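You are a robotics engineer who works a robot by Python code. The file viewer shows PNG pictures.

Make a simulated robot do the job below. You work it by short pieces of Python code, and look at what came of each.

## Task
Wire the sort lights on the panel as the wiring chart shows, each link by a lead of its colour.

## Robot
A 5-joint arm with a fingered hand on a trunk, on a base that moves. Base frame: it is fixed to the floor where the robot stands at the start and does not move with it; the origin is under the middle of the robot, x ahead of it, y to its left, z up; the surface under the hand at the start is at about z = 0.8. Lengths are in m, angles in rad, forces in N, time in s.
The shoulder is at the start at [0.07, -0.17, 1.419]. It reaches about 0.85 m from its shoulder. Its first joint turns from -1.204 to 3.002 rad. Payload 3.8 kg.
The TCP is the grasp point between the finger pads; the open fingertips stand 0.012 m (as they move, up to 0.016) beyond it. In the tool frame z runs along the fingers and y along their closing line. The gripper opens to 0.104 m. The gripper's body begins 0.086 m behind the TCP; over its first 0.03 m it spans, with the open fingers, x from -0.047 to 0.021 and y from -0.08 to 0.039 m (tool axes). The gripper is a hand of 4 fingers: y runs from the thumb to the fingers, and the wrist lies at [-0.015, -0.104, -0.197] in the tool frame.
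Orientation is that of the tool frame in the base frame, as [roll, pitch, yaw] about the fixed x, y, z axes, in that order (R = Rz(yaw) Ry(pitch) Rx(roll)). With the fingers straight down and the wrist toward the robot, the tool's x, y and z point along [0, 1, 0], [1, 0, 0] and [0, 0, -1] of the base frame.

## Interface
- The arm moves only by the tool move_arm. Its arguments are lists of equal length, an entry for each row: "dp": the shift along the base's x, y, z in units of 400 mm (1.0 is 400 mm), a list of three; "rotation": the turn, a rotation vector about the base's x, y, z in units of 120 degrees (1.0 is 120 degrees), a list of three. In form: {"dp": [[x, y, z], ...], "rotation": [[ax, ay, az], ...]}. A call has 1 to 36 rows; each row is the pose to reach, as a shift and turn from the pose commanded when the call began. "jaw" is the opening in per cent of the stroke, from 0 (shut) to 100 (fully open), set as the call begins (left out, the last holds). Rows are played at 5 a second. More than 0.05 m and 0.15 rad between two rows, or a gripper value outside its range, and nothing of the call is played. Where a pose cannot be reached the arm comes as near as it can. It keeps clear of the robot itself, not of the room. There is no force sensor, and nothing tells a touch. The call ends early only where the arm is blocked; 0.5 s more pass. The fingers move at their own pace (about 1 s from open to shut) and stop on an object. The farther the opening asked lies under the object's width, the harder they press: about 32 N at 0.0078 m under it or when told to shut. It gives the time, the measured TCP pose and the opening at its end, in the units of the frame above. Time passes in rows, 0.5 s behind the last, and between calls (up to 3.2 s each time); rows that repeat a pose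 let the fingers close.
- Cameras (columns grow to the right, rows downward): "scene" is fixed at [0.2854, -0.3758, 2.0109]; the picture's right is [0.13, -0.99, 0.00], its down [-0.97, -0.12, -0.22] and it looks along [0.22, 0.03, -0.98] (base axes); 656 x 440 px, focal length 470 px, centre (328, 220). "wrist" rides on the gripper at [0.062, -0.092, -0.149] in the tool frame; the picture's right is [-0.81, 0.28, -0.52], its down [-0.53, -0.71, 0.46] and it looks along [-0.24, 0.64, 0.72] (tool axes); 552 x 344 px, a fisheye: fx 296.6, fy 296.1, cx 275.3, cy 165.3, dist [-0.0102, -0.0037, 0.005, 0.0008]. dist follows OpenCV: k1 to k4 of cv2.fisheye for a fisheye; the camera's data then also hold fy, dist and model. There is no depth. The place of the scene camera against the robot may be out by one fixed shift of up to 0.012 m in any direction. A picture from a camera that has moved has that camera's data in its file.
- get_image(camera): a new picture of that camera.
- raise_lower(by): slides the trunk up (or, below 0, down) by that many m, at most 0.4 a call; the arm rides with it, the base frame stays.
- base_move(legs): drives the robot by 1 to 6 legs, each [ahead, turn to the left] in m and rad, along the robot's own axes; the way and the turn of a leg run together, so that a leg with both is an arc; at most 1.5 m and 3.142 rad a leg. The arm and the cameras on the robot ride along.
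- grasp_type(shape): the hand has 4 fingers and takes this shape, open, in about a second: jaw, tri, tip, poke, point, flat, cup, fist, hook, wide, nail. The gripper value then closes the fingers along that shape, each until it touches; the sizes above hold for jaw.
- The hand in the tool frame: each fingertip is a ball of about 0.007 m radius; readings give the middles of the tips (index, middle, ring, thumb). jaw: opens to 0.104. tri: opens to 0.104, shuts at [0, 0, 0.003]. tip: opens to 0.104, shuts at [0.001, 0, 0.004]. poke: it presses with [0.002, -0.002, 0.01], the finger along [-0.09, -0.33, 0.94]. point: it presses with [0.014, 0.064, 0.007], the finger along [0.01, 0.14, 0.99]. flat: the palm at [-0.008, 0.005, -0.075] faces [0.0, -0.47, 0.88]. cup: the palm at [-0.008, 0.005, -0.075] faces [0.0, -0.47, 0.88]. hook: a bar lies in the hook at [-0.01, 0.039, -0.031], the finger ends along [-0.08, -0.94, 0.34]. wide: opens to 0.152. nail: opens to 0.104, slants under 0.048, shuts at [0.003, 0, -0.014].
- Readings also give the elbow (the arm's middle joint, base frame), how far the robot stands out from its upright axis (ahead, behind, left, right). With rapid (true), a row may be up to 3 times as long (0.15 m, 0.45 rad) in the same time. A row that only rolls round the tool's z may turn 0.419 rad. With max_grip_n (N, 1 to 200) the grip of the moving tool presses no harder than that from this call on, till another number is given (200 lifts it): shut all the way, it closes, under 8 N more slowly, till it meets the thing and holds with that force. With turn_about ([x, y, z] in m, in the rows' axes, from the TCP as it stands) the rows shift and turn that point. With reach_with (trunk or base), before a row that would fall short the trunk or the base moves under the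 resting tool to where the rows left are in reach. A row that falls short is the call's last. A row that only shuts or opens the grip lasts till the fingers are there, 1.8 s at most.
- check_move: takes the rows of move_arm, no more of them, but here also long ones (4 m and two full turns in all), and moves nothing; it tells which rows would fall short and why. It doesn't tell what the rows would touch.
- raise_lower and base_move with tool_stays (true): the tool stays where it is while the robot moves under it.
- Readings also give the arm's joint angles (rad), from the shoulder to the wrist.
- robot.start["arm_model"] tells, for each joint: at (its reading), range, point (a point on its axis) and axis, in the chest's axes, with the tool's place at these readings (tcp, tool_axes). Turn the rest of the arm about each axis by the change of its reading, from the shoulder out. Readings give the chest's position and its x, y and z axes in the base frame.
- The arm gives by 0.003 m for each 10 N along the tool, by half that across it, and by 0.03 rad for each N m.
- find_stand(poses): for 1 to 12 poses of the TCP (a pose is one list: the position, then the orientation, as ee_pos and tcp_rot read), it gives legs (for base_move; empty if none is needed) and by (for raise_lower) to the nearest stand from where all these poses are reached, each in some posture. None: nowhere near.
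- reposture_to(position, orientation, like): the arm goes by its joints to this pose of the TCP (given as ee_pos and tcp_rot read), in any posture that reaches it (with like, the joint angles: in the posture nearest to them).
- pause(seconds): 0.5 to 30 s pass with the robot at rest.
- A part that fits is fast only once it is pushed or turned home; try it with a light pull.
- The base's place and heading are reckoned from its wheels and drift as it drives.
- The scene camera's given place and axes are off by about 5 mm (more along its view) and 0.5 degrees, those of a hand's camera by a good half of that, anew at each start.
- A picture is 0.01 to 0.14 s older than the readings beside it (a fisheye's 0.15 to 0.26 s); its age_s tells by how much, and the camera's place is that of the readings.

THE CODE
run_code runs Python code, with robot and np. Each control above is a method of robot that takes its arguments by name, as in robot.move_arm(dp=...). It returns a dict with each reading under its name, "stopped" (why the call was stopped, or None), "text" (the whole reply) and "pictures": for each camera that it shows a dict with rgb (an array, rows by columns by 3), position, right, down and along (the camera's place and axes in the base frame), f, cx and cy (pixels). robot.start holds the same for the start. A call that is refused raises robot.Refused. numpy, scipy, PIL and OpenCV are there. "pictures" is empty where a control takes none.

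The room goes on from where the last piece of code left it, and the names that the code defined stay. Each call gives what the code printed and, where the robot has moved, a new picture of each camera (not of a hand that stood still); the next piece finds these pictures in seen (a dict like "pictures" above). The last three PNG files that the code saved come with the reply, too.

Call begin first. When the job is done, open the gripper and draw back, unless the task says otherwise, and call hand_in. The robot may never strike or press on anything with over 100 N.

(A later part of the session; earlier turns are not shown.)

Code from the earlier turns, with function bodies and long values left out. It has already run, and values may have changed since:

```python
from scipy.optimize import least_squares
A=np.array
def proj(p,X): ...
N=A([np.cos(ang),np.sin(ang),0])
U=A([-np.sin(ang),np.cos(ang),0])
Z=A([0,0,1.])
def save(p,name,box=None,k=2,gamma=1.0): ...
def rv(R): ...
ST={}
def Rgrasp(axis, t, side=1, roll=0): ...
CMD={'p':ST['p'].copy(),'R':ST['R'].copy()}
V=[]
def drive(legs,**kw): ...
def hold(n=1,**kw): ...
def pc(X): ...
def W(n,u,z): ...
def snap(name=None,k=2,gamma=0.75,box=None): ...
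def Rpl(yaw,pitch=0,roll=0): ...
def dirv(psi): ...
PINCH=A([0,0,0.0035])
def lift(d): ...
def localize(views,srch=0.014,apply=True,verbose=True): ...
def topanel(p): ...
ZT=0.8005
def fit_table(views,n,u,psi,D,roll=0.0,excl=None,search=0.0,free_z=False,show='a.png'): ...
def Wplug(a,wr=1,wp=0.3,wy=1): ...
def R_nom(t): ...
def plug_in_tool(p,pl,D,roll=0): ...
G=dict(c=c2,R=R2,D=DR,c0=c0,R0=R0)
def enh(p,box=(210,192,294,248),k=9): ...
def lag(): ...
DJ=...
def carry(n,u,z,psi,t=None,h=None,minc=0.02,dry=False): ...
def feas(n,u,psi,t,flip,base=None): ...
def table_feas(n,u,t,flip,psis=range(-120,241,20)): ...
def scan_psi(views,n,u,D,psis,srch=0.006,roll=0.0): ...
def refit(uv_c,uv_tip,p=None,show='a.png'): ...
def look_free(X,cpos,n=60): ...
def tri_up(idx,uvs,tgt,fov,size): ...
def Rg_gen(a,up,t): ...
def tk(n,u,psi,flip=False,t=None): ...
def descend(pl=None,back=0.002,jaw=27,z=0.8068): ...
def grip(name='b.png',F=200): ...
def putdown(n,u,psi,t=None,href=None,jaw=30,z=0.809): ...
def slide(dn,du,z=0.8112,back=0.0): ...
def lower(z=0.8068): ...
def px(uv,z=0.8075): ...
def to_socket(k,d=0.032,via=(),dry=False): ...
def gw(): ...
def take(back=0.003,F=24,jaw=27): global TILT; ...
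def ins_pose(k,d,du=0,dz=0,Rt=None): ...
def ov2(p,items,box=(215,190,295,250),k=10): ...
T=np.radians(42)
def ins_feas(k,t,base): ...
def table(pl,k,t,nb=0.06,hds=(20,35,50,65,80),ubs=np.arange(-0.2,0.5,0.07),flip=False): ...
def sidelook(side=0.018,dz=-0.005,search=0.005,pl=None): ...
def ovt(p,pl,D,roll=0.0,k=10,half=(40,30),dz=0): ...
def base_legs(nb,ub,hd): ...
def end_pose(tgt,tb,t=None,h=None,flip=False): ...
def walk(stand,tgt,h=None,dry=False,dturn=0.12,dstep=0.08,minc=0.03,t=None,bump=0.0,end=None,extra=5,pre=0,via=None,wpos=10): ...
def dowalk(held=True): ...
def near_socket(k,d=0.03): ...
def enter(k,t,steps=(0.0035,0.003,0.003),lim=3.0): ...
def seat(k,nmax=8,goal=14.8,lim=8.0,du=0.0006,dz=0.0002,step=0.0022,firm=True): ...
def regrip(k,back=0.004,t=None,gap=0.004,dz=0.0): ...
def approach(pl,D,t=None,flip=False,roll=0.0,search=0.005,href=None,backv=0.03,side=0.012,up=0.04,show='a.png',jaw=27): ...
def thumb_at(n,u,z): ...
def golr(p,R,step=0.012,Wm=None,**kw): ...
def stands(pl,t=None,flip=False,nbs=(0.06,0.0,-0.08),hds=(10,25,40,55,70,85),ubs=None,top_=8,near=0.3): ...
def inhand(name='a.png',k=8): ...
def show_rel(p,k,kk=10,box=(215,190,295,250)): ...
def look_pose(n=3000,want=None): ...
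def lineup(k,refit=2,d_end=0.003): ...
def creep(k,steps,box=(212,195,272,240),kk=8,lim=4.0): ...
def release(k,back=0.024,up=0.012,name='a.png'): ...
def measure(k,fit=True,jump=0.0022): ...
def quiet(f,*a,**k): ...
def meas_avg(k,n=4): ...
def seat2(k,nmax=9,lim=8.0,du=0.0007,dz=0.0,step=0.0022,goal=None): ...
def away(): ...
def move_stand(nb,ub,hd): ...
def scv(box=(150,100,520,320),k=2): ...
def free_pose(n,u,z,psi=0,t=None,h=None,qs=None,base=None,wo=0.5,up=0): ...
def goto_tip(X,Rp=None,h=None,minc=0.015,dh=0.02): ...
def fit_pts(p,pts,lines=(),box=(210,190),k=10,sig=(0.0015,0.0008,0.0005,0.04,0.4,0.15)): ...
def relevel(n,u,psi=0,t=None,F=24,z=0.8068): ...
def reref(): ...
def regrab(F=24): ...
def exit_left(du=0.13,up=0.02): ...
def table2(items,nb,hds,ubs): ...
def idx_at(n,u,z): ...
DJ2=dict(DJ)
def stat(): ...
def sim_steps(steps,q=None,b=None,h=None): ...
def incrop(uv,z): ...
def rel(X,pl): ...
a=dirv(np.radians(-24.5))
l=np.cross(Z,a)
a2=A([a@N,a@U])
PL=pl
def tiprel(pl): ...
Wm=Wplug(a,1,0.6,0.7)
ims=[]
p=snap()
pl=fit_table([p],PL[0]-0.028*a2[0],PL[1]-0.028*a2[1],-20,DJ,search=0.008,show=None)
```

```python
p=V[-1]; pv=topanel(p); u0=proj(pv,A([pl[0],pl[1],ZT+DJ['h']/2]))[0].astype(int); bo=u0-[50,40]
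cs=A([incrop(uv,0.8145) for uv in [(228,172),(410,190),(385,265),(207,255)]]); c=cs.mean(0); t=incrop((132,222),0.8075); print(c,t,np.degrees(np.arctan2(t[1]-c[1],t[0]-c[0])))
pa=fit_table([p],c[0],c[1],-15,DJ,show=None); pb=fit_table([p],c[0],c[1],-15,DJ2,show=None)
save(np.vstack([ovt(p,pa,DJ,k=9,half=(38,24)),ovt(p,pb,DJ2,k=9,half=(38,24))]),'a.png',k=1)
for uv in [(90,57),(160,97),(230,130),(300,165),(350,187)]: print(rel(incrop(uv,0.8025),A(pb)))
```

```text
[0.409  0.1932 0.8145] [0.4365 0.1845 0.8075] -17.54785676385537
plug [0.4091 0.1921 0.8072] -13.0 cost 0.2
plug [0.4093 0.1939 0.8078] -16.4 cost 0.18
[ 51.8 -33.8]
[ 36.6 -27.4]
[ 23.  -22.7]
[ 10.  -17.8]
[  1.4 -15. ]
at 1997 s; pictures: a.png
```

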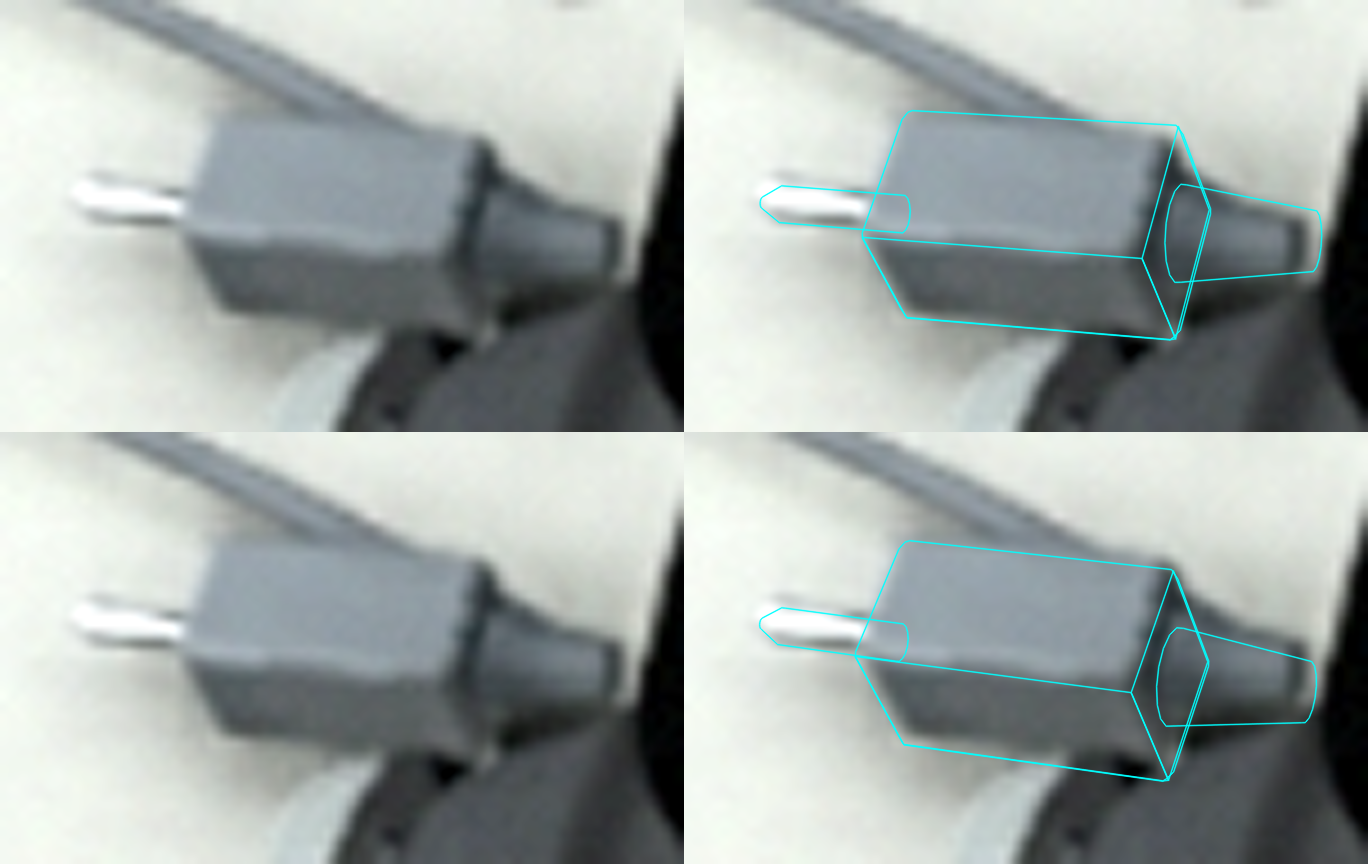

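```python
PL=pa; a=dirv(np.radians(PL[2])); l=np.cross(Z,a); Rg=Rgrasp(a,T); Wm=Wplug(a,1,0.6,0.7)
ft=A(ST['r']['fingertips']); print(ft[[0,3]])
def idxp(x,y,z): return W(PL[0],PL[1],z)+x*a+y*l-Rg@ft[0]
golr(idxp(0.023,-0.0115,0.84),Rg,Wm=Wm); golr(idxp(0.023,-0.0115,0.818),Rg,step=0.006,Wm=Wm); hold(1); tiprel(PL); e=ST['p']-CMD['p']; print(lag())
golr(idxp(0.023,-0.0115,0.8085)-0.7*e,Rg,step=0.003,Wm=Wm); hold(1); tiprel(PL); p=snap(); ims=[enh(p,box=(200,160,330,270),k=5)]
save(np.hstack(ims),'a.png',k=1)
```

```text
[[ 0.0005  0.0241  0.004 ]
 [ 0.0004 -0.0242  0.0025]]
tips rel [array([ 22.6, -11.6]), array([22.2, 36.7])] z [0.8201 0.82  ] gw 0.0333
[-0.2 -0.   1.4]
tips rel [array([ 22.3, -12. ]), array([22.8, 35.6])] z [0.8101 0.8105] gw 0.0326
at 2002 s; pictures: scene, wrist, a.png
```

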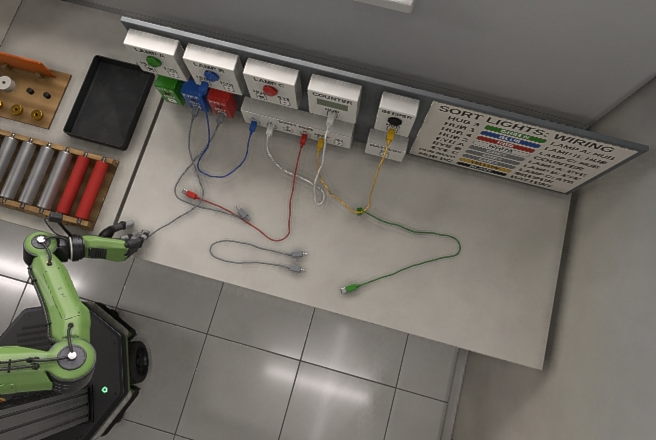

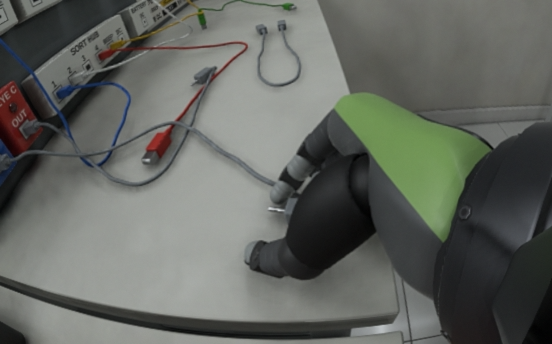

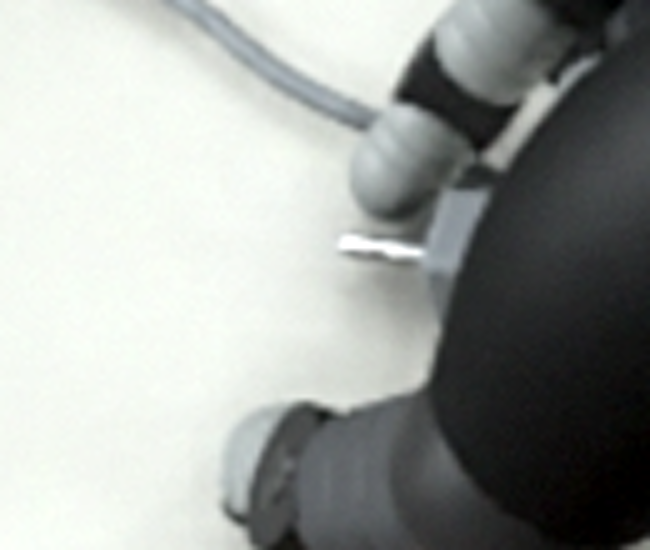

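```python
ims=[]; golr(CMD['p']-0.0014*Z,Rg,Wm=Wm)
for dx,dy in ((0,0.008),(-0.002,0.007),(-0.004,0.007)):
    golr(CMD['p']+dx*a+dy*l,Rg,step=0.003,Wm=Wm); hold(1); tiprel(PL); p=snap(); ims.append(enh(p,box=(200,150,330,270),k=4))
save(np.hstack(ims),'a.png',k=1)
```

```text
tips rel [array([24.6, -4.4]), array([26.6, 47.4])] z [0.8082 0.81  ] gw 0.0368
tips rel [array([20.9,  6.5]), array([21.6, 51.4])] z [0.8095 0.8114] gw 0.0299
tips rel [array([16.5, 10.4]), array([13.8, 59.5])] z [0.809  0.8102] gw 0.0341
at 2007 s; pictures: scene, wrist, a.png
```

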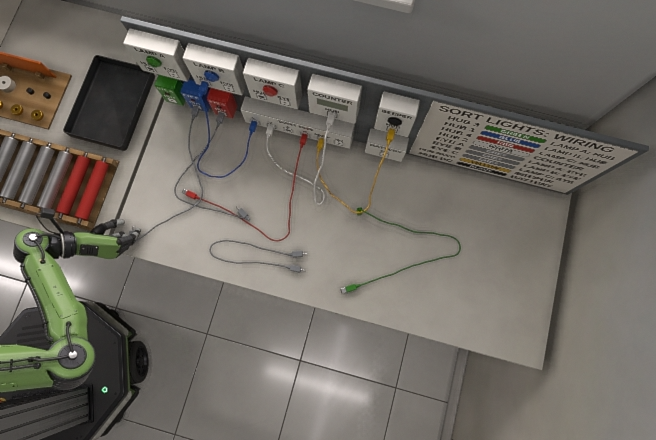

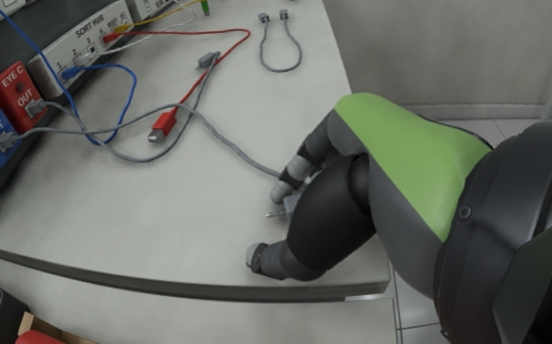

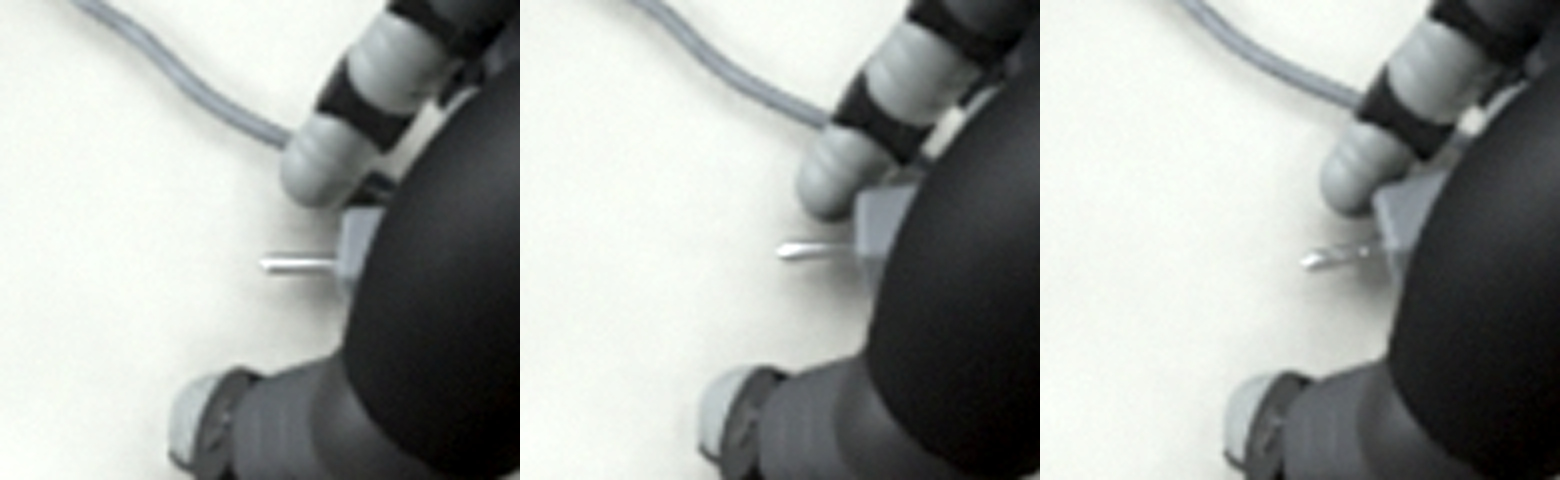

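```python
golr(CMD['p']-0.003*l+0.002*a,Rg,Wm=Wm); golr(CMD['p']+0.04*Z,Rg,Wm=Wm); golr(CMD['p']-0.048*a-0.012*l,Rg,Wm=Wm); hold(2); p=snap()
X=W(PL[0],PL[1],0.8)-0.005*a+0.012*l; c=pc(X)[0]
pl=fit_table([p],c[0],c[1],15,DJ,search=0.008,show=None); save(ovt(p,pl,DJ,k=6,half=(50,40)),'a.png',k=1)
```

```text
plug [0.4113 0.2066 0.8072] 17.6 cost 0.19
at 2011 s; pictures: scene, wrist, a.png
```

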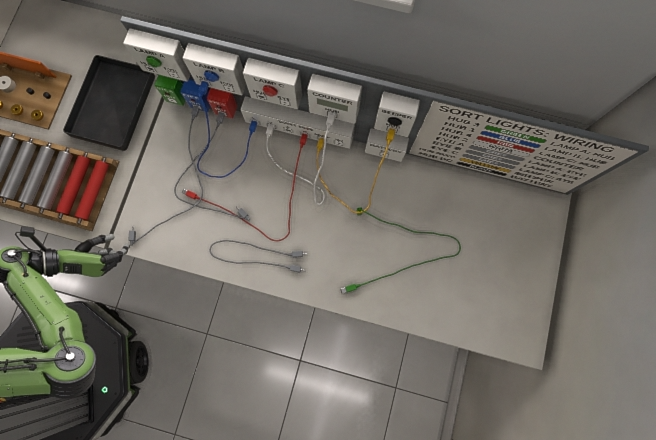

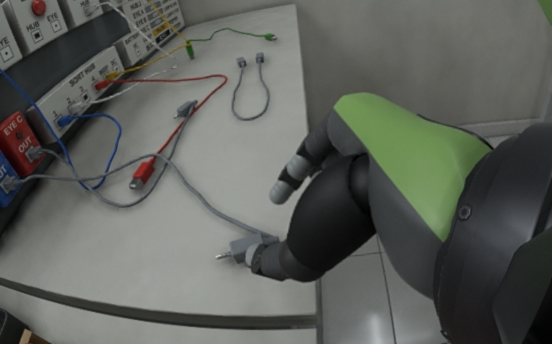

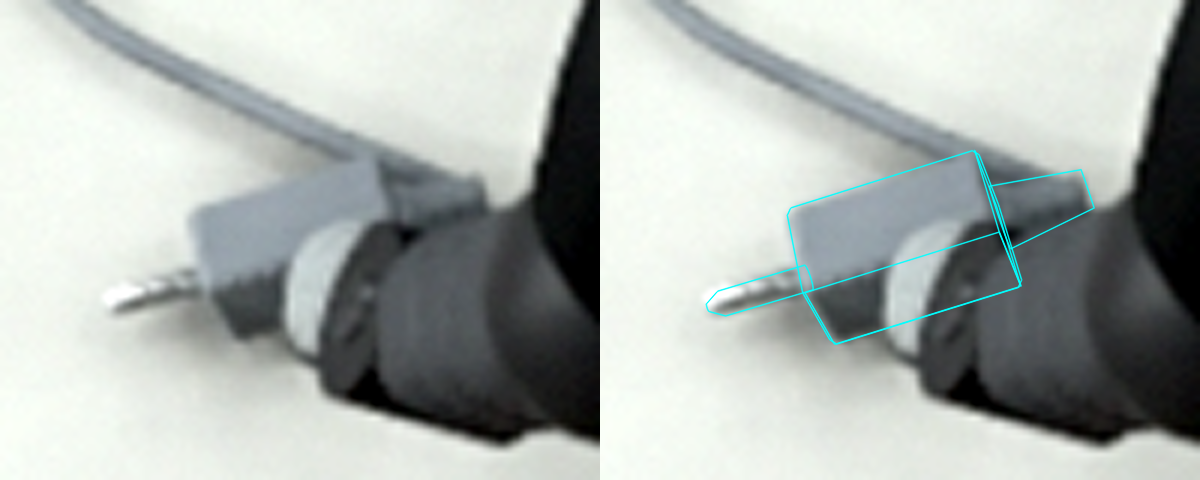

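```python
p=V[-1]; pv=topanel(p); u0=proj(pv,A([pl[0],pl[1],ZT+DJ['h']/2]))[0].astype(int); bo=u0-[50,40]
for uv in [(100,32),(200,82),(300,128),(380,160),(440,182)]: print(rel(incrop(uv,0.8025),A(pl)))
PL=pl
table2([PL],-0.102,(23.5,),(0.561,))
for nb in (-0.05,-0.12,-0.18):
    print(nb); table2([PL],nb,(37,48),(0.22,0.32,0.42))
```

```text
[ 23.6 -55.3]
[  9.6 -38.7]
[ -3.1 -24.2]
[-12.7 -14.1]
[-19.6  -7.2]
23.5 0.56 h 1.24 q [-0.83, 1.27, 1.98, -1.15, 2.95] e [2, 7, -3] c [0.35, 0.91]
-0.05
37 0.22 -
37 0.32 h 1.20 q [-0.59, 0.8, 2.46, -1.75, 2.63] e [12, 11, 2] c [0.35, 0.77]
37 0.42 h 1.19 q [-0.85, 1.11, 2.42, -1.8, 2.95] e [-1, 12, -5] c [0.35, 0.83]
48 0.22 h 1.20 q [-0.45, 0.64, 2.46, -1.96, 2.61] e [16, 14, 3] c [0.35, 0.76]
48 0.32 h 1.20 q [-0.78, 0.93, 2.46, -1.89, 2.95] e [5, 12, -2] c [0.35, 0.79]
48 0.42 h 1.32 q [-0.92, 0.89, 2.05, -1.46, 2.95] e [2, 20, -4] c [0.35, 0.87]
-0.12
37 0.22 -
37 0.32 h 1.13 q [-0.38, 0.92, 2.46, -1.91, 2.59] e [4, 4, 1] c [0.35, 0.78]
37 0.42 h 1.21 q [-0.76, 1.15, 2.22, -1.58, 2.95] e [0, 7, -2] c [0.35, 0.83]
48 0.22 h 1.14 q [-0.37, 0.85, 2.46, -1.96, 2.67] e [9, 4, 6] c [0.34, 0.75]
48 0.32 h 1.17 q [-0.67, 1.06, 2.37, -1.91, 2.95] e [-2, 5, -2] c [0.35, 0.8]
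48 0.42 h 1.32 q [-0.82, 0.94, 1.89, -1.35, 2.95] e [2, 14, -3] c [0.35, 0.88]
-0.18
37 0.22 -
37 0.32 -
37 0.42 h 1.20 q [-0.68, 1.19, 2.08, -1.44, 2.95] e [0, 2, -1] c [0.35, 0.84]
48 0.22 h 1.11 q [-0.22, 0.9, 2.33, -1.96, 2.59] e [5, 1, 4] c [0.34, 0.77]
48 0.32 h 1.19 q [-0.61, 1.08, 2.16, -1.69, 2.95] e [0, 2, -1] c [0.35, 0.81]
48 0.42 h 1.31 q [-0.73, 0.99, 1.77, -1.26, 2.95] e [1, 9, -2] c [0.35, 0.89]
at 2011 s; pictures: none, as the robot has not moved
```

```python
table2([PL],-0.102,(0,8,15),(0.561,))
table2([PL],-0.15,(5,15,23),(0.50,0.54))
```

```text
0 0.56 -
8 0.56 h 1.16 q [-0.35, 0.97, 2.14, -1.23, 2.29] e [0, 0, 0] c [0.35, 0.92]
15 0.56 h 1.17 q [-0.75, 1.43, 2.15, -1.21, 2.95] e [0, 1, -1] c [0.35, 0.89]
5 0.5 -
5 0.54 -
15 0.5 h 1.13 q [-0.23, 0.91, 2.17, -1.42, 2.25] e [0, 0, 0] c [0.35, 0.89]
15 0.54 h 1.17 q [-0.35, 1.01, 2.04, -1.22, 2.39] e [0, 0, 0] c [0.35, 0.91]
23 0.5 h 1.17 q [-0.61, 1.25, 2.14, -1.32, 2.81] e [0, 0, 0] c [0.35, 0.86]
23 0.54 h 1.19 q [-0.73, 1.34, 2.01, -1.17, 2.95] e [0, 1, -1] c [0.35, 0.9]
at 2011 s; pictures: none, as the robot has not moved
```

```python
lift(0.15); drive([[0,-0.26]]); stat(); hold(1); localize([snap()],0.012)
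pl=approach(PL,DJ,backv=0.03,jaw=26,search=0.006)
```

```text
tool [0.278 0.106 1.   ] base [-0.102  0.562  1.323] 8.8 gw 0.0338
localize: too few 0
h 1.157 [-0.39  1.02  2.14 -1.22  2.36] err deg [-0. -0. -0.]
plug [0.4107 0.2088 0.8072] 17.5 cost 0.11
at 2021 s; pictures: scene, wrist, a.png
```

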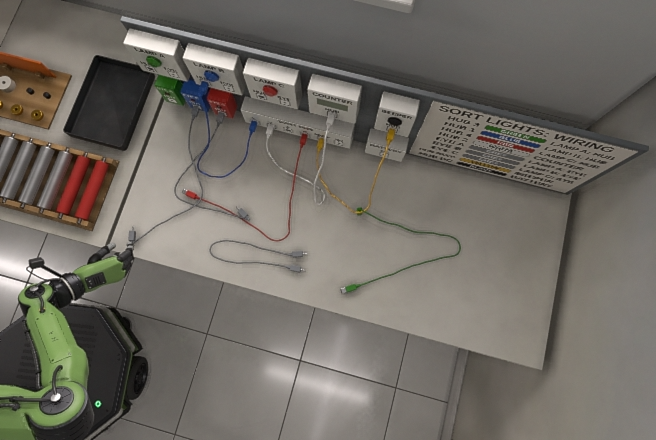

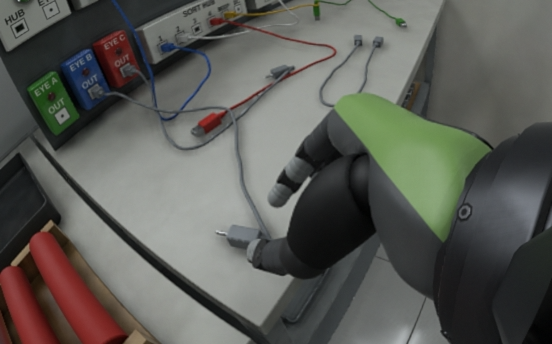

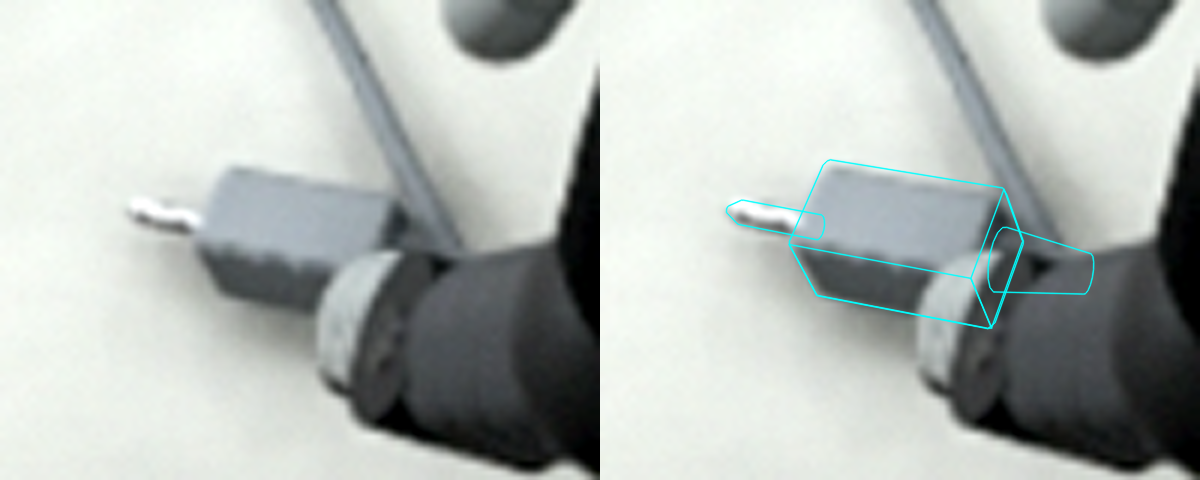

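```python
p=V[-1]; pb=fit_table([p],*pl,DJ2,show=None)
pv=topanel(p); u0=proj(pv,A([pl[0],pl[1],ZT+DJ['h']/2]))[0].astype(int); bo=u0-[50,40]
for uv in [(325,5),(370,100),(415,190),(445,245)]: print(rel(incrop(uv,0.8025),A(pl)))
PL=(pl[0],pl[1]+0.0006,pl[2]); a=dirv(np.radians(PL[2])); l=np.cross(Z,a); l2=A([l@N,l@U])
pls=(PL[0]+0.0025*l2[0],PL[1]+0.0025*l2[1],PL[2])
ok=descend(pls,back=-0.002,jaw=26,z=0.8066); G['pl']=PL; hold(1); tiprel(PL); p=snap()
save(np.vstack([ovt(p,PL,DJ,k=8,half=(45,30)),ovt(p,pb,DJ2,k=8,half=(45,30))]),'a.png',k=1)
```

```text
plug [0.4096 0.2099 0.8078] 14.8 cost 0.1
[ 14.2 -44. ]
[  1.3 -27.9]
[-10.  -13.9]
[-16.8  -6. ]
down: off mm [-0.4  0.8  2. ] deg [0.1 0.5 0.2] tips z [0.8086 0.8096]
tips rel [array([  1.3, -16.9]), array([ 1.4, 24.5])] z [0.8095 0.8105] gw 0.0264
at 2026 s; pictures: scene, wrist, a.png
```

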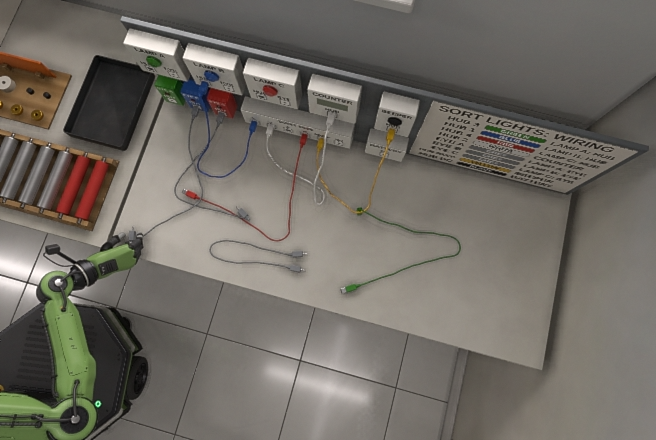

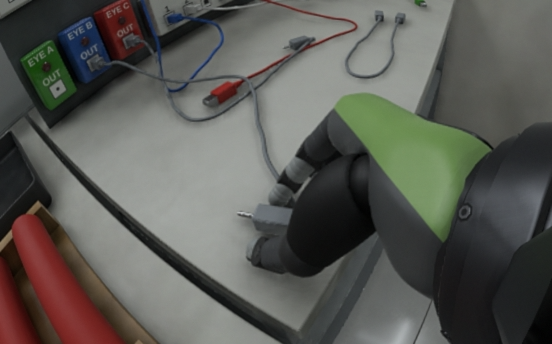

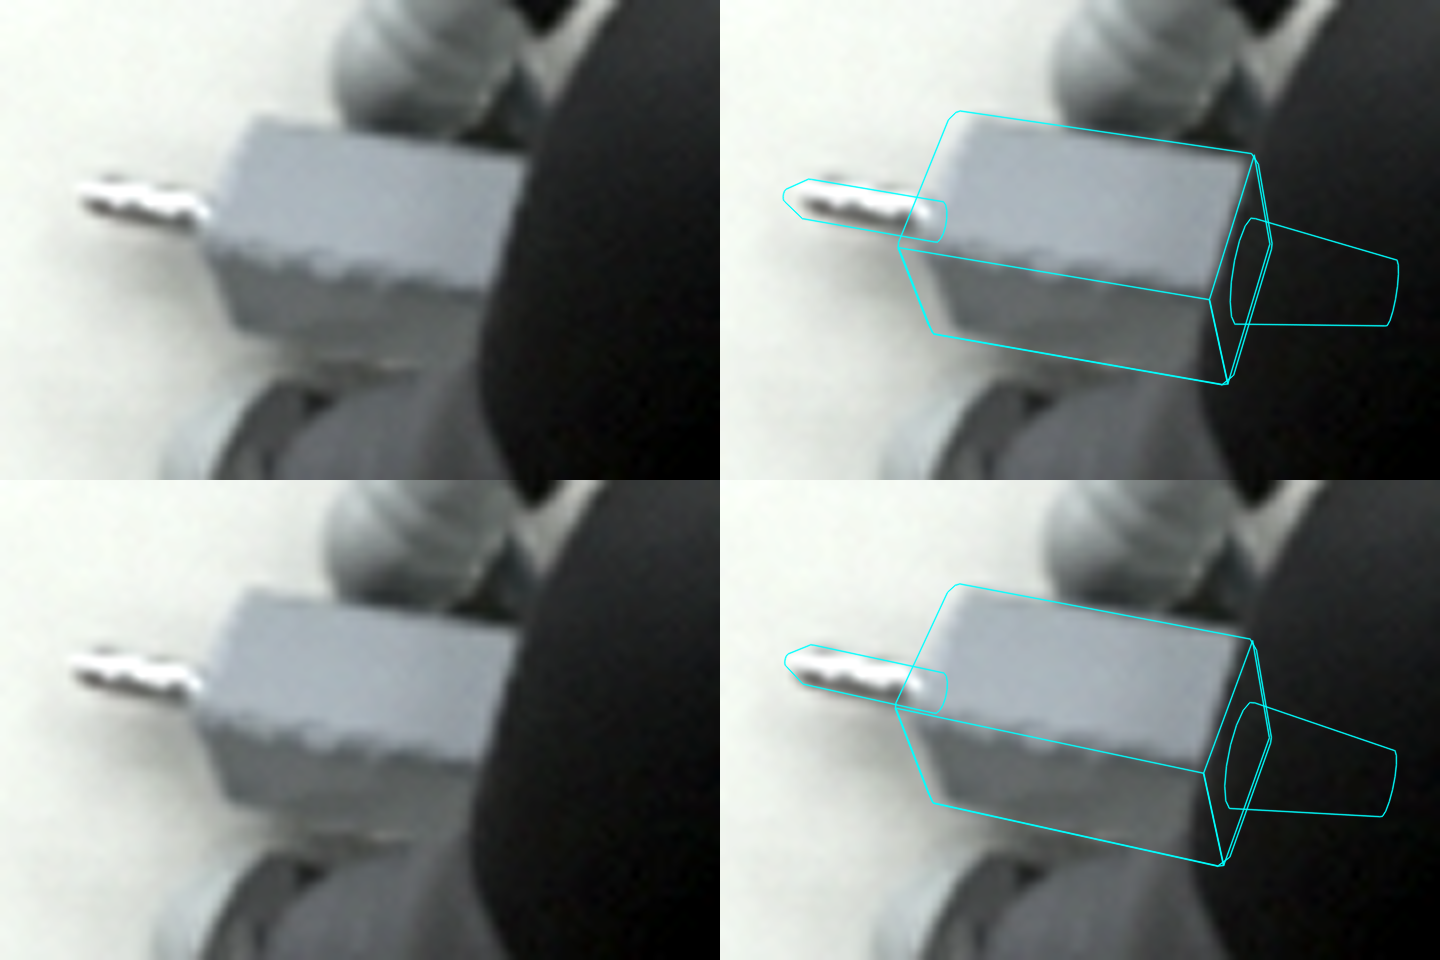

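```python
Wm=Wplug(a,1,0.6,0.7); golr(CMD['p']-0.0018*a-0.002*l-0.0013*Z,CMD['R'],Wm=Wm); hold(1); tiprel(PL)
G['pl']=(PL[0]-0.0015,PL[1]-0.0004,PL[2]); G['D']=DJ; TILT=T; regrab(F=24); lift(0.05); print(gw()); p=inhand()
```

```text
tips rel [array([  2.3, -17.9]), array([ 0.6, 23.1])] z [0.8086 0.8103] gw 0.026
grip 0.0062 0.0062 [0.0005, 0.01, 0.0038] [0.0007, -0.0118, 0.0023]
plug [0.4085 0.2087 0.8072] 20.0 cost 0.47
 table: centre [-2.  -2.2 -1.3] [ 0.1 -0.3  2.3]
0.0087
in hand: centre [-1.1 -0.5 -2. ] roll,pitch,yaw [0.1 5.2 1.6] tip [26.2  0.3 -4.5] cost 0.24
at 2030 s; pictures: scene, wrist, a.png
```

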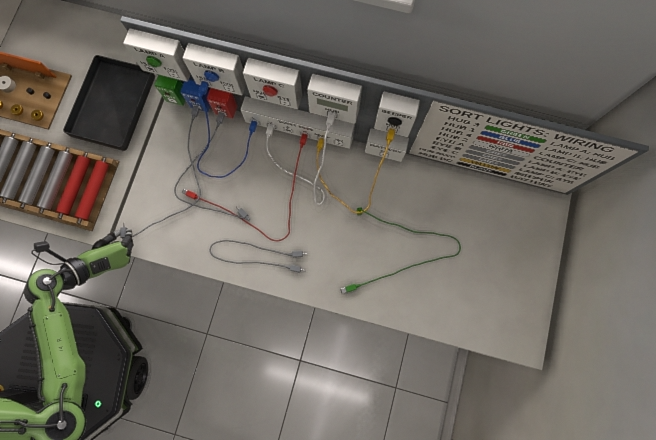

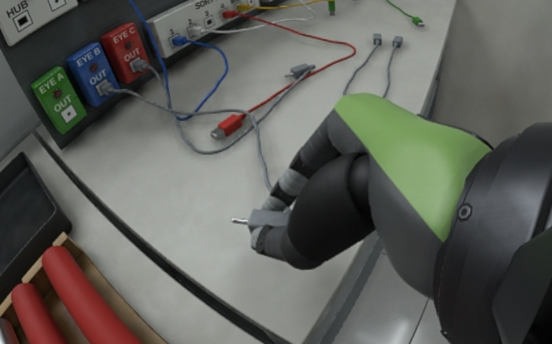

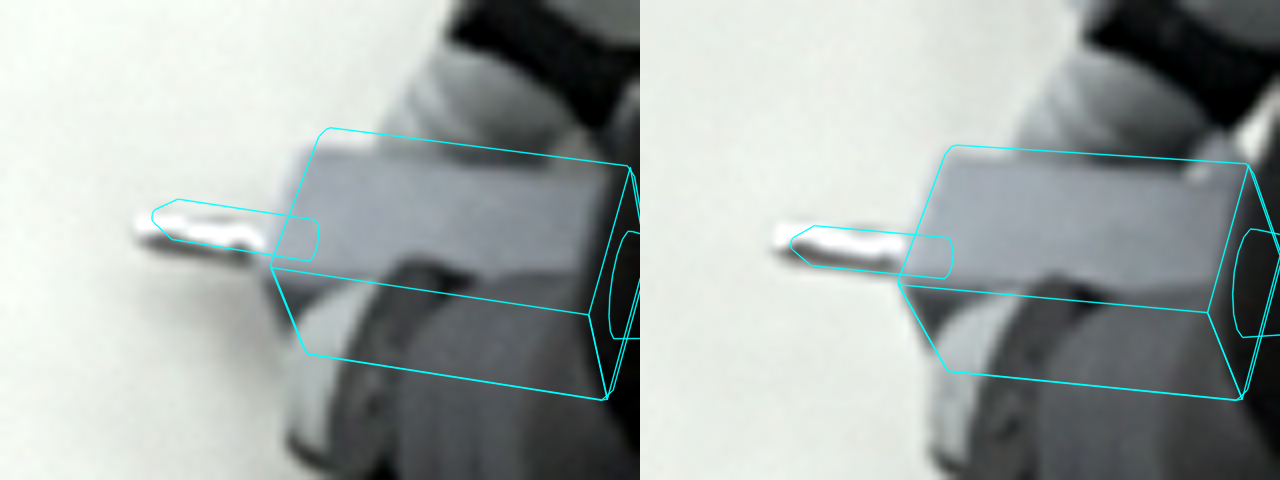

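```python
G['D']=dict(DJ2,Ln=0.0148); p2=G['ref']; Rn=R_nom(TILT)
def ref_from_pts(p2,pts,k=8,box=(215,190)):
    D=G['D']; L,w,h=D['L']/2,D['w']/2-0.0003,D['h']/2-0.0003
    P={'tip':[L+D['Ln'],0,0],'tff':[L,-w,h],'tfn':[L,w,h],'bfn':[L,w,-h],'trf':[-L,-w,h],'trn':[-L,w,h]}; pv=topanel(p2)
    def f(x):
        R=Rpl(np.radians(x[2]),0,0); c=A([x[0],x[1],ZT+D['h']/2]); return np.ravel([proj(pv,c+R@A(P[nm]))[0]-((A(u,float)+0.5)/k-0.5+box) for nm,u in pts])
    o=least_squares(f,A(G['pl']),x_scale=[0.001,0.001,2]); print(np.round(o.x,4),np.round(o.fun,1)); return tuple(o.x)
pl2=ref_from_pts(p2,[('tip',(135,226)),('tff',(303,150)),('tfn',(256,270))])
c0,R0=plug_in_tool(p2,pl2,G['D'],0); print(np.round(Rn.T@(c0-PINCH)*1e3,1),np.round(np.degrees(rv(Rn.T@R0)),1))
save(ov2(p2,[(c0,R0,G['D'])],k=10),'a.png',k=1)
```

```text
[ 0.4077  0.212  17.955 ] [ 0.1  0.3  0.3 -0.8 -0.4  0.5]
[-1.8  1.3 -0.7] [ 0.1 -0.3  0.2]
at 2030 s; pictures: a.png
```

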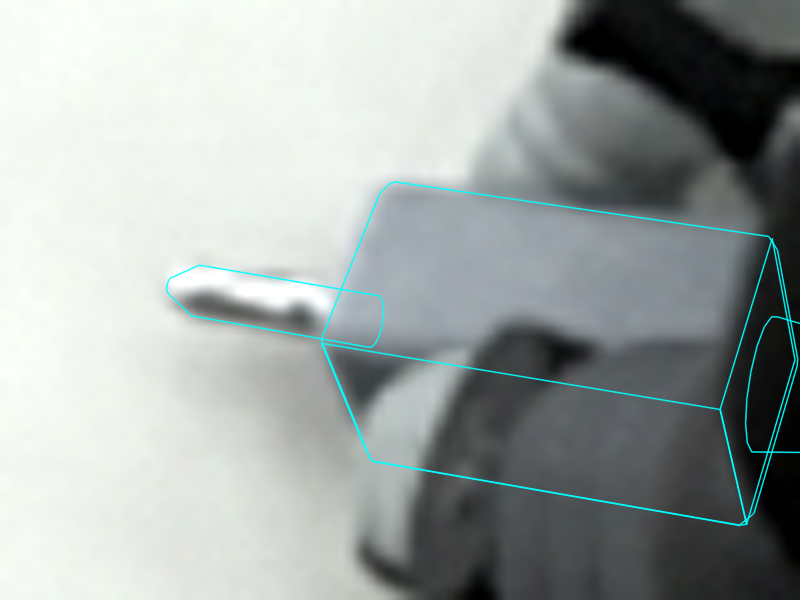

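```python
cl=Rn.T@(c0-PINCH); cl[1]=0.0009; cl[2]=-0.001; G['c0']=PINCH+Rn@cl; G['R0']=R0; G['c'],G['R']=G['c0'],G['R0']
walk((0.06,0.41,25),(0.63,0.02,1.03,0),dry=True,bump=0.02,pre=2,extra=4)
```

```text
end h 1.447 [-0.56  1.11  1.81 -1.28  2.89] [-0. -0.  0.]
[0, 0] h 1.23 [-0.33, 1.02, 2.04, -1.2, 2.16] [0.42, 0.17, 0.88] psi 20 up -6 c 0.033
[0, 0] h 1.24 [-0.29, 1.0, 2.0, -1.14, 1.99] [0.43, 0.17, 0.88] psi 26 up -10 c 0.052
[0.0, -0.11] h 1.21 [-0.2, 0.89, 2.0, -0.92, 1.8] [0.43, 0.17, 0.89] psi 33 up -3 c 0.024
[0.0, -0.11] h 1.18 [-0.1, 0.75, 1.99, -0.69, 1.59] [0.43, 0.18, 0.89] psi 39 up 6 c 0.024
[0.0, -0.11] h 1.14 [0.01, 0.56, 1.98, -0.51, 1.39] [0.43, 0.18, 0.9] psi 42 up 14 c 0.025
[0.0, -0.11] h 1.10 [0.1, 0.38, 1.96, -0.37, 1.22] [0.42, 0.16, 0.9] psi 42 up 20 c 0.033
[0.0, -0.11] h 1.07 [0.16, 0.27, 1.94, -0.26, 1.09] [0.39, 0.13, 0.91] psi 40 up 23 c 0.043
[0.0, -0.11] h 1.06 [0.17, 0.25, 1.95, -0.18, 1.03] [0.34, 0.09, 0.93] psi 36 up 24 c 0.059
[0.0, -0.11] h 1.06 [0.16, 0.25, 1.99, -0.15, 1.01] [0.28, 0.05, 0.94] psi 32 up 24 c 0.077
[0.0, -0.11] h 1.06 [0.13, 0.25, 2.06, -0.13, 1.02] [0.21, 0.03, 0.95] psi 28 up 25 c 0.116
[0.07, 0.0] h 1.07 [0.07, 0.25, 2.14, -0.12, 1.02] [0.25, 0.01, 0.97] psi 30 up 26 c 0.131
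[0.07, 0.0] h 1.08 [0.01, 0.25, 2.23, -0.11, 1.02] [0.29, -0.02, 0.99] psi 33 up 26 c 0.127
[0.07, 0.0] h 1.08 [-0.03, 0.25, 2.3, -0.1, 1.02] [0.34, -0.04, 1.01] psi 35 up 27 c 0.140
[0.0, 0.12] h 1.10 [-0.0, 0.25, 2.25, -0.15, 1.03] [0.4, -0.03, 1.01] psi 38 up 26 c 0.118
[0.0, 0.12] h 1.12 [0.02, 0.25, 2.2, -0.23, 1.06] [0.46, -0.0, 1.01] psi 41 up 26 c 0.099
[0.0, 0.12] h 1.16 [0.02, 0.28, 2.16, -0.34, 1.14] [0.52, 0.03, 1.01] psi 43 up 25 c 0.084
[0.0, 0.12] h 1.21 [-0.02, 0.39, 2.13, -0.49, 1.27] [0.55, 0.05, 1.01] psi 43 up 20 c 0.101
[0.0, 0.12] h 1.27 [-0.08, 0.55, 2.1, -0.66, 1.45] [0.57, 0.06, 1.0] psi 40 up 13 c 0.132
[0.0, 0.12] h 1.33 [-0.15, 0.69, 2.05, -0.83, 1.66] [0.58, 0.06, 1.01] psi 36 up 5 c 0.139
[0.0, 0.12] h 1.38 [-0.23, 0.8, 2.0, -0.98, 1.88] [0.59, 0.06, 1.01] psi 29 up -1 c 0.132
[0.0, 0.12] h 1.42 [-0.3, 0.88, 1.94, -1.12, 2.09] [0.6, 0.05, 1.01] psi 22 up -7 c 0.131
[0.0, 0.12] h 1.44 [-0.38, 0.94, 1.88, -1.25, 2.28] [0.6, 0.05, 1.02] psi 15 up -11 c 0.132
[0.0, 0.12] h 1.46 [-0.46, 0.99, 1.81, -1.36, 2.45] [0.61, 0.04, 1.02] psi 8 up -14 c 0.131
[0, 0] h 1.46 [-0.48, 1.01, 1.82, -1.36, 2.58] [0.61, 0.04, 1.02] psi 4 up -10 c 0.154
[0, 0] h 1.45 [-0.51, 1.04, 1.82, -1.34, 2.7] [0.62, 0.03, 1.03] psi 2 up -6 c 0.153
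[0, 0] h 1.45 [-0.53, 1.08, 1.82, -1.31, 2.79] [0.62, 0.03, 1.03] psi 1 up -3 c 0.149
[0, 0] h 1.45 [-0.56, 1.11, 1.81, -1.28, 2.89] [0.63, 0.02, 1.03] psi 0 up 0 c 0.144
walk [[0.0, -0.9], [0.22, 0.0], [0.0, 1.19]] ok
at 2030 s; pictures: none, as the robot has not moved
```

```python
for t_ in (42,30):
    print('t',t_); table(None,'LBe',np.radians(t_),nb=0.06,hds=(12,17,22),ubs=(0.48,0.52,0.56))
```

```text
t 42
12 0.48 - | h 1.31 q [0.4, 0.78, 1.4, -1.27, 1.92] e [0, 0, 0]
12 0.52 - | h 1.36 q [0.38, 0.79, 1.2, -1.05, 1.93] e [0, 0, 0]
12 0.56 - | h 1.39 q [0.44, 0.78, 0.95, -0.84, 1.9] e [0, 0, 0]
17 0.48 - | h 1.38 q [0.23, 0.84, 1.29, -1.1, 2.11] e [0, 0, 0]
17 0.52 - | h 1.41 q [0.25, 0.84, 1.08, -0.9, 2.09] e [0, 0, 0]
17 0.56 - | h 1.44 q [0.34, 0.83, 0.81, -0.7, 2.02] e [0, 0, 0]
22 0.48 - | h 1.43 q [0.09, 0.89, 1.18, -0.97, 2.27] e [0, 0, 0]
22 0.52 - | h 1.45 q [0.15, 0.88, 0.96, -0.78, 2.23] e [0, 0, 0]
22 0.56 - | h 1.47 q [0.27, 0.87, 0.67, -0.57, 2.13] e [0, 0, 0]
t 30
12 0.48 - | h 1.28 q [0.6, 0.75, 1.31, -1.48, 1.66] e [0, 0, 0]
12 0.52 - | h 1.36 q [0.55, 0.74, 1.07, -1.21, 1.69] e [0, 0, 0]
12 0.56 - | h 1.39 q [0.61, 0.75, 0.82, -1.0, 1.65] e [0, 0, 0]
17 0.48 - | h 1.41 q [0.39, 0.77, 1.11, -1.18, 1.86] e [0, 0, 0]
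17 0.52 - | h 1.44 q [0.44, 0.77, 0.86, -0.97, 1.82] e [0, 0, 0]
17 0.56 - | h 1.45 q [0.57, 0.78, 0.58, -0.78, 1.74] e [0, 0, 0]
22 0.48 - | h 1.47 q [0.3, 0.79, 0.92, -0.98, 1.98] e [0, 0, 0]
22 0.52 - | h 1.48 q [0.37, 0.81, 0.72, -0.84, 1.93] e [-1, 0, 0]
22 0.56 - | h 1.48 q [0.56, 0.83, 0.36, -0.62, 1.79] e [0, 0, 0]
at 2030 s; pictures: none, as the robot has not moved
```

```python
walk((0.06,0.52,15),(0.63,0.02,1.03,0),dry=True,bump=0.03,pre=3,extra=4,via=(0.0,0.04))
```

```text
end h 1.458 [-0.29  1.    1.52 -0.97  2.53] [-0. -0. -0.]
[0, 0] h 1.26 [-0.26, 0.89, 2.1, -1.33, 2.34] [0.42, 0.2, 0.91] psi 9 up 2 c 0.017
[0, 0] h 1.28 [-0.19, 0.78, 2.02, -1.37, 2.32] [0.43, 0.2, 0.91] psi 3 up 1 c 0.046
[0, 0] h 1.30 [-0.1, 0.7, 1.94, -1.41, 2.28] [0.44, 0.2, 0.91] psi -0 up -1 c 0.048
[0.0, -0.1] h 1.29 [0.0, 0.56, 1.89, -1.36, 2.21] [0.44, 0.2, 0.9] psi -4 up 3 c 0.045
[0.0, -0.1] h 1.28 [0.1, 0.43, 1.86, -1.31, 2.14] [0.45, 0.2, 0.91] psi -6 up 7 c 0.052
[0.0, -0.1] h 1.27 [0.18, 0.31, 1.84, -1.25, 2.08] [0.45, 0.19, 0.92] psi -9 up 12 c 0.063
[0.0, -0.1] h 1.26 [0.22, 0.25, 1.85, -1.19, 2.03] [0.44, 0.16, 0.94] psi -11 up 18 c 0.078
[0.06, 0.0] h 1.29 [0.19, 0.25, 1.89, -1.23, 2.03] [0.48, 0.15, 0.96] psi -11 up 16 c 0.092
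[0.06, 0.0] h 1.33 [0.17, 0.25, 1.89, -1.28, 2.06] [0.52, 0.14, 0.98] psi -13 up 13 c 0.106
[0.06, 0.0] h 1.37 [0.13, 0.29, 1.89, -1.31, 2.11] [0.55, 0.11, 1.0] psi -16 up 9 c 0.126
[0.0, 0.1] h 1.40 [0.09, 0.41, 1.84, -1.31, 2.17] [0.56, 0.11, 1.01] psi -14 up 5 c 0.143
[0.0, 0.1] h 1.42 [0.03, 0.53, 1.79, -1.3, 2.23] [0.57, 0.1, 1.01] psi -12 up 2 c 0.154
[0.0, 0.1] h 1.44 [-0.04, 0.65, 1.73, -1.29, 2.3] [0.58, 0.09, 1.01] psi -10 up -1 c 0.164
[0.0, 0.1] h 1.46 [-0.11, 0.75, 1.67, -1.29, 2.36] [0.59, 0.08, 1.02] psi -9 up -4 c 0.159
[0.0, 0.1] h 1.48 [-0.19, 0.83, 1.59, -1.28, 2.42] [0.6, 0.07, 1.02] psi -8 up -8 c 0.150
[0, 0] h 1.48 [-0.22, 0.87, 1.58, -1.21, 2.46] [0.61, 0.05, 1.02] psi -7 up -5 c 0.160
[0, 0] h 1.47 [-0.25, 0.91, 1.56, -1.13, 2.48] [0.61, 0.04, 1.03] psi -5 up -3 c 0.155
[0, 0] h 1.46 [-0.27, 0.96, 1.54, -1.05, 2.51] [0.62, 0.03, 1.03] psi -2 up -1 c 0.149
[0, 0] h 1.46 [-0.29, 1.0, 1.52, -0.97, 2.53] [0.63, 0.02, 1.03] psi 0 up 0 c 0.144
walk [[0.0, -0.4], [0.17, 0.0], [0.0, 0.51]] ok
at 2030 s; pictures: none, as the robot has not moved
```

```python
lift(0.05)
ok=walk((0.06,0.52,15),(0.63,0.02,1.03,0),bump=0.02,pre=3,extra=4,via=(0.0,0.04)); print(ok)
p=inhand(); localize([p],0.014)
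```

```text
end h 1.458 [-0.29  1.    1.52 -0.97  2.53] [-0. -0. -0.]
walked [0.057 0.521 1.459] 14.9 tool [0.622 0.018 1.034] gw 0.008
True
in hand: centre [-0.4  1.  -1.5] roll,pitch,yaw [-0.4 -3.7  2.4] tip [27.6  2.2  0.3] cost 0.27
loc ['LBe', 'LCh', 'LCe', 'H3'] shift mm [0.  1.9 0.4] yaw deg 0.11 rms 0.07 sig [0.7 0.6 0.5 2.9]
at 2079 s; pictures: scene, wrist, a.png
```

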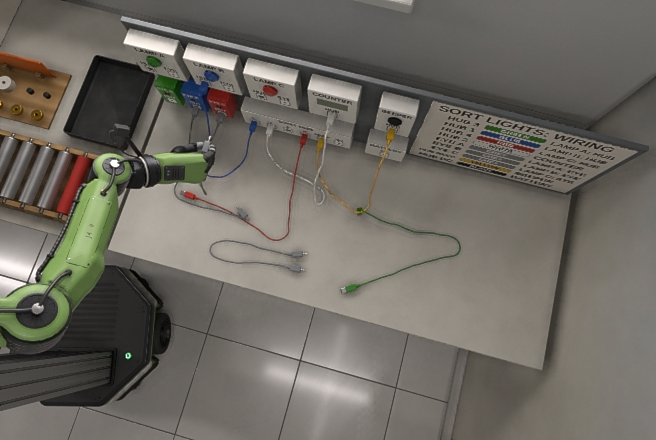

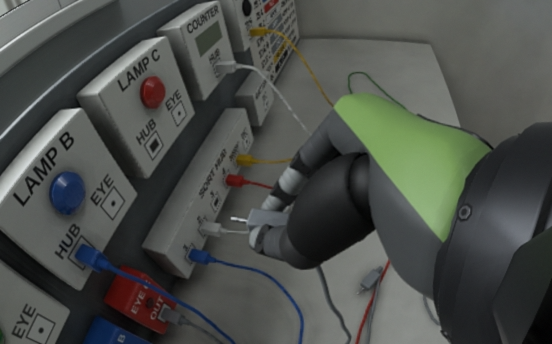

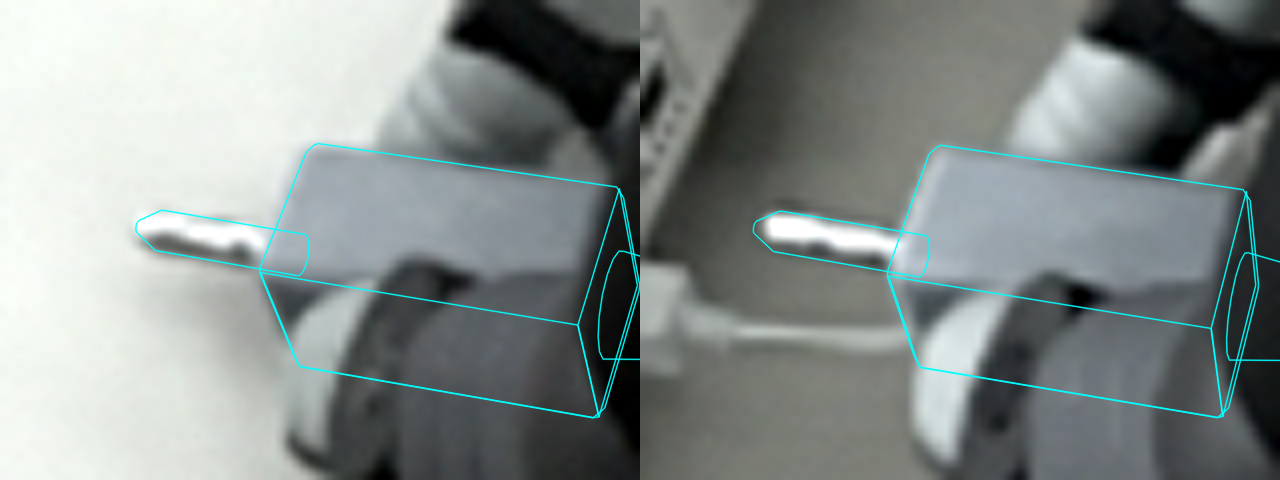

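```python
if near_socket('LBe'): p,t,e=lineup('LBe',refit=2)
```

```text
insert h 1.39 [ 0.37  0.8   1.1  -1.05  1.97] [0. 0. 0.]
 seen ['LCh'] shift [ 0.7  0.5 -0. ]
in hand: centre [-0.4  0.8 -1.5] roll,pitch,yaw [-1.  -2.7  2.2] tip [27.6  1.9 -0.2] cost 0.18
 tip to socket mm (n,u,z) [-32.   -2.2   1.7] angles [-2.8  0.2 -1.6]
 seen ['LBe', 'LCh'] shift [0.4 0.2 0.1]
in hand: centre [-0.6  0.5 -1.4] roll,pitch,yaw [-1.2 -2.   3. ] tip [27.4  2.  -0.5] cost 0.11
 tip to socket mm (n,u,z) [-15.3   0.5  -0.8] angles [-1.8  0.7 -0. ]
 seen ['LBe', 'LCh'] shift [-0.4  0.9 -0.5]
 tip to socket mm (n,u,z) [-2.2  0.3 -0.4] angles [-0.6  0.5  0.5]
 seen ['LBe', 'LCh'] shift [-0.4  0.9 -0.5]
[-2.7  0.3  0.5]
at 2092 s; pictures: scene, wrist, b.png, a.png
```

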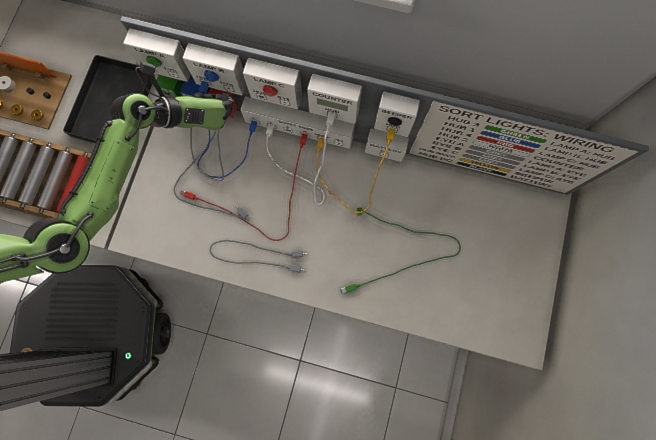

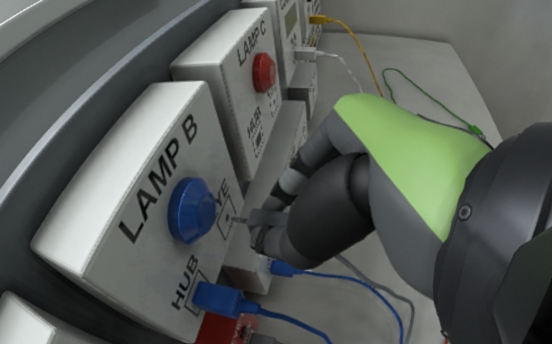

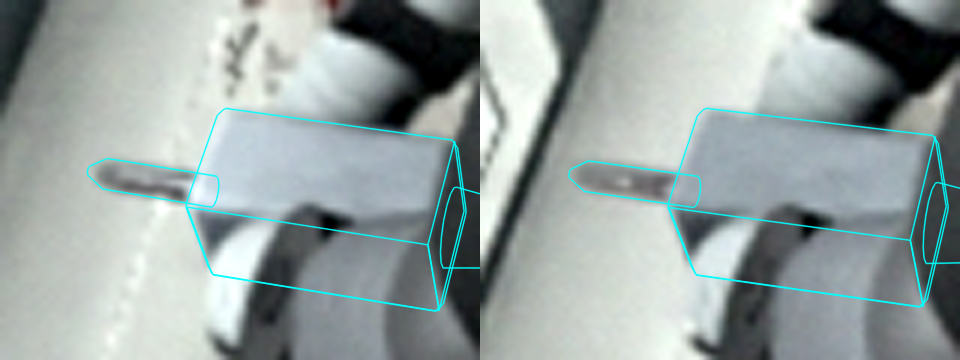

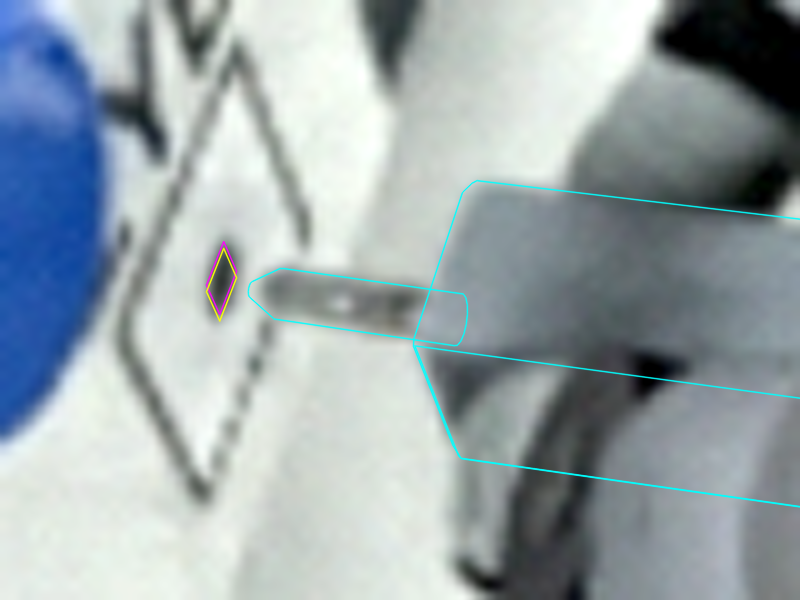

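```python
p=creep('LBe',[(0.0012,-0.0002,0.0),0.0013,0.0013],box=(212,196,272,241),lim=5.5)
```

```text
[-1.8  0.3  1.2] (array([-0.5,  1. , -0.2]), array([-0.6,  0.6,  0.5])) 0.0081
[-2.2 -0.5  1.6] (array([0.4, 0.1, 0.2]), array([-0.6,  0.6,  0.5])) 0.0081
[-2.7  0.5  2.3] (array([1.2, 1.1, 0.9]), array([-0.6,  0.6,  0.5])) 0.0081
at 2095 s; pictures: scene, wrist, a.png
```

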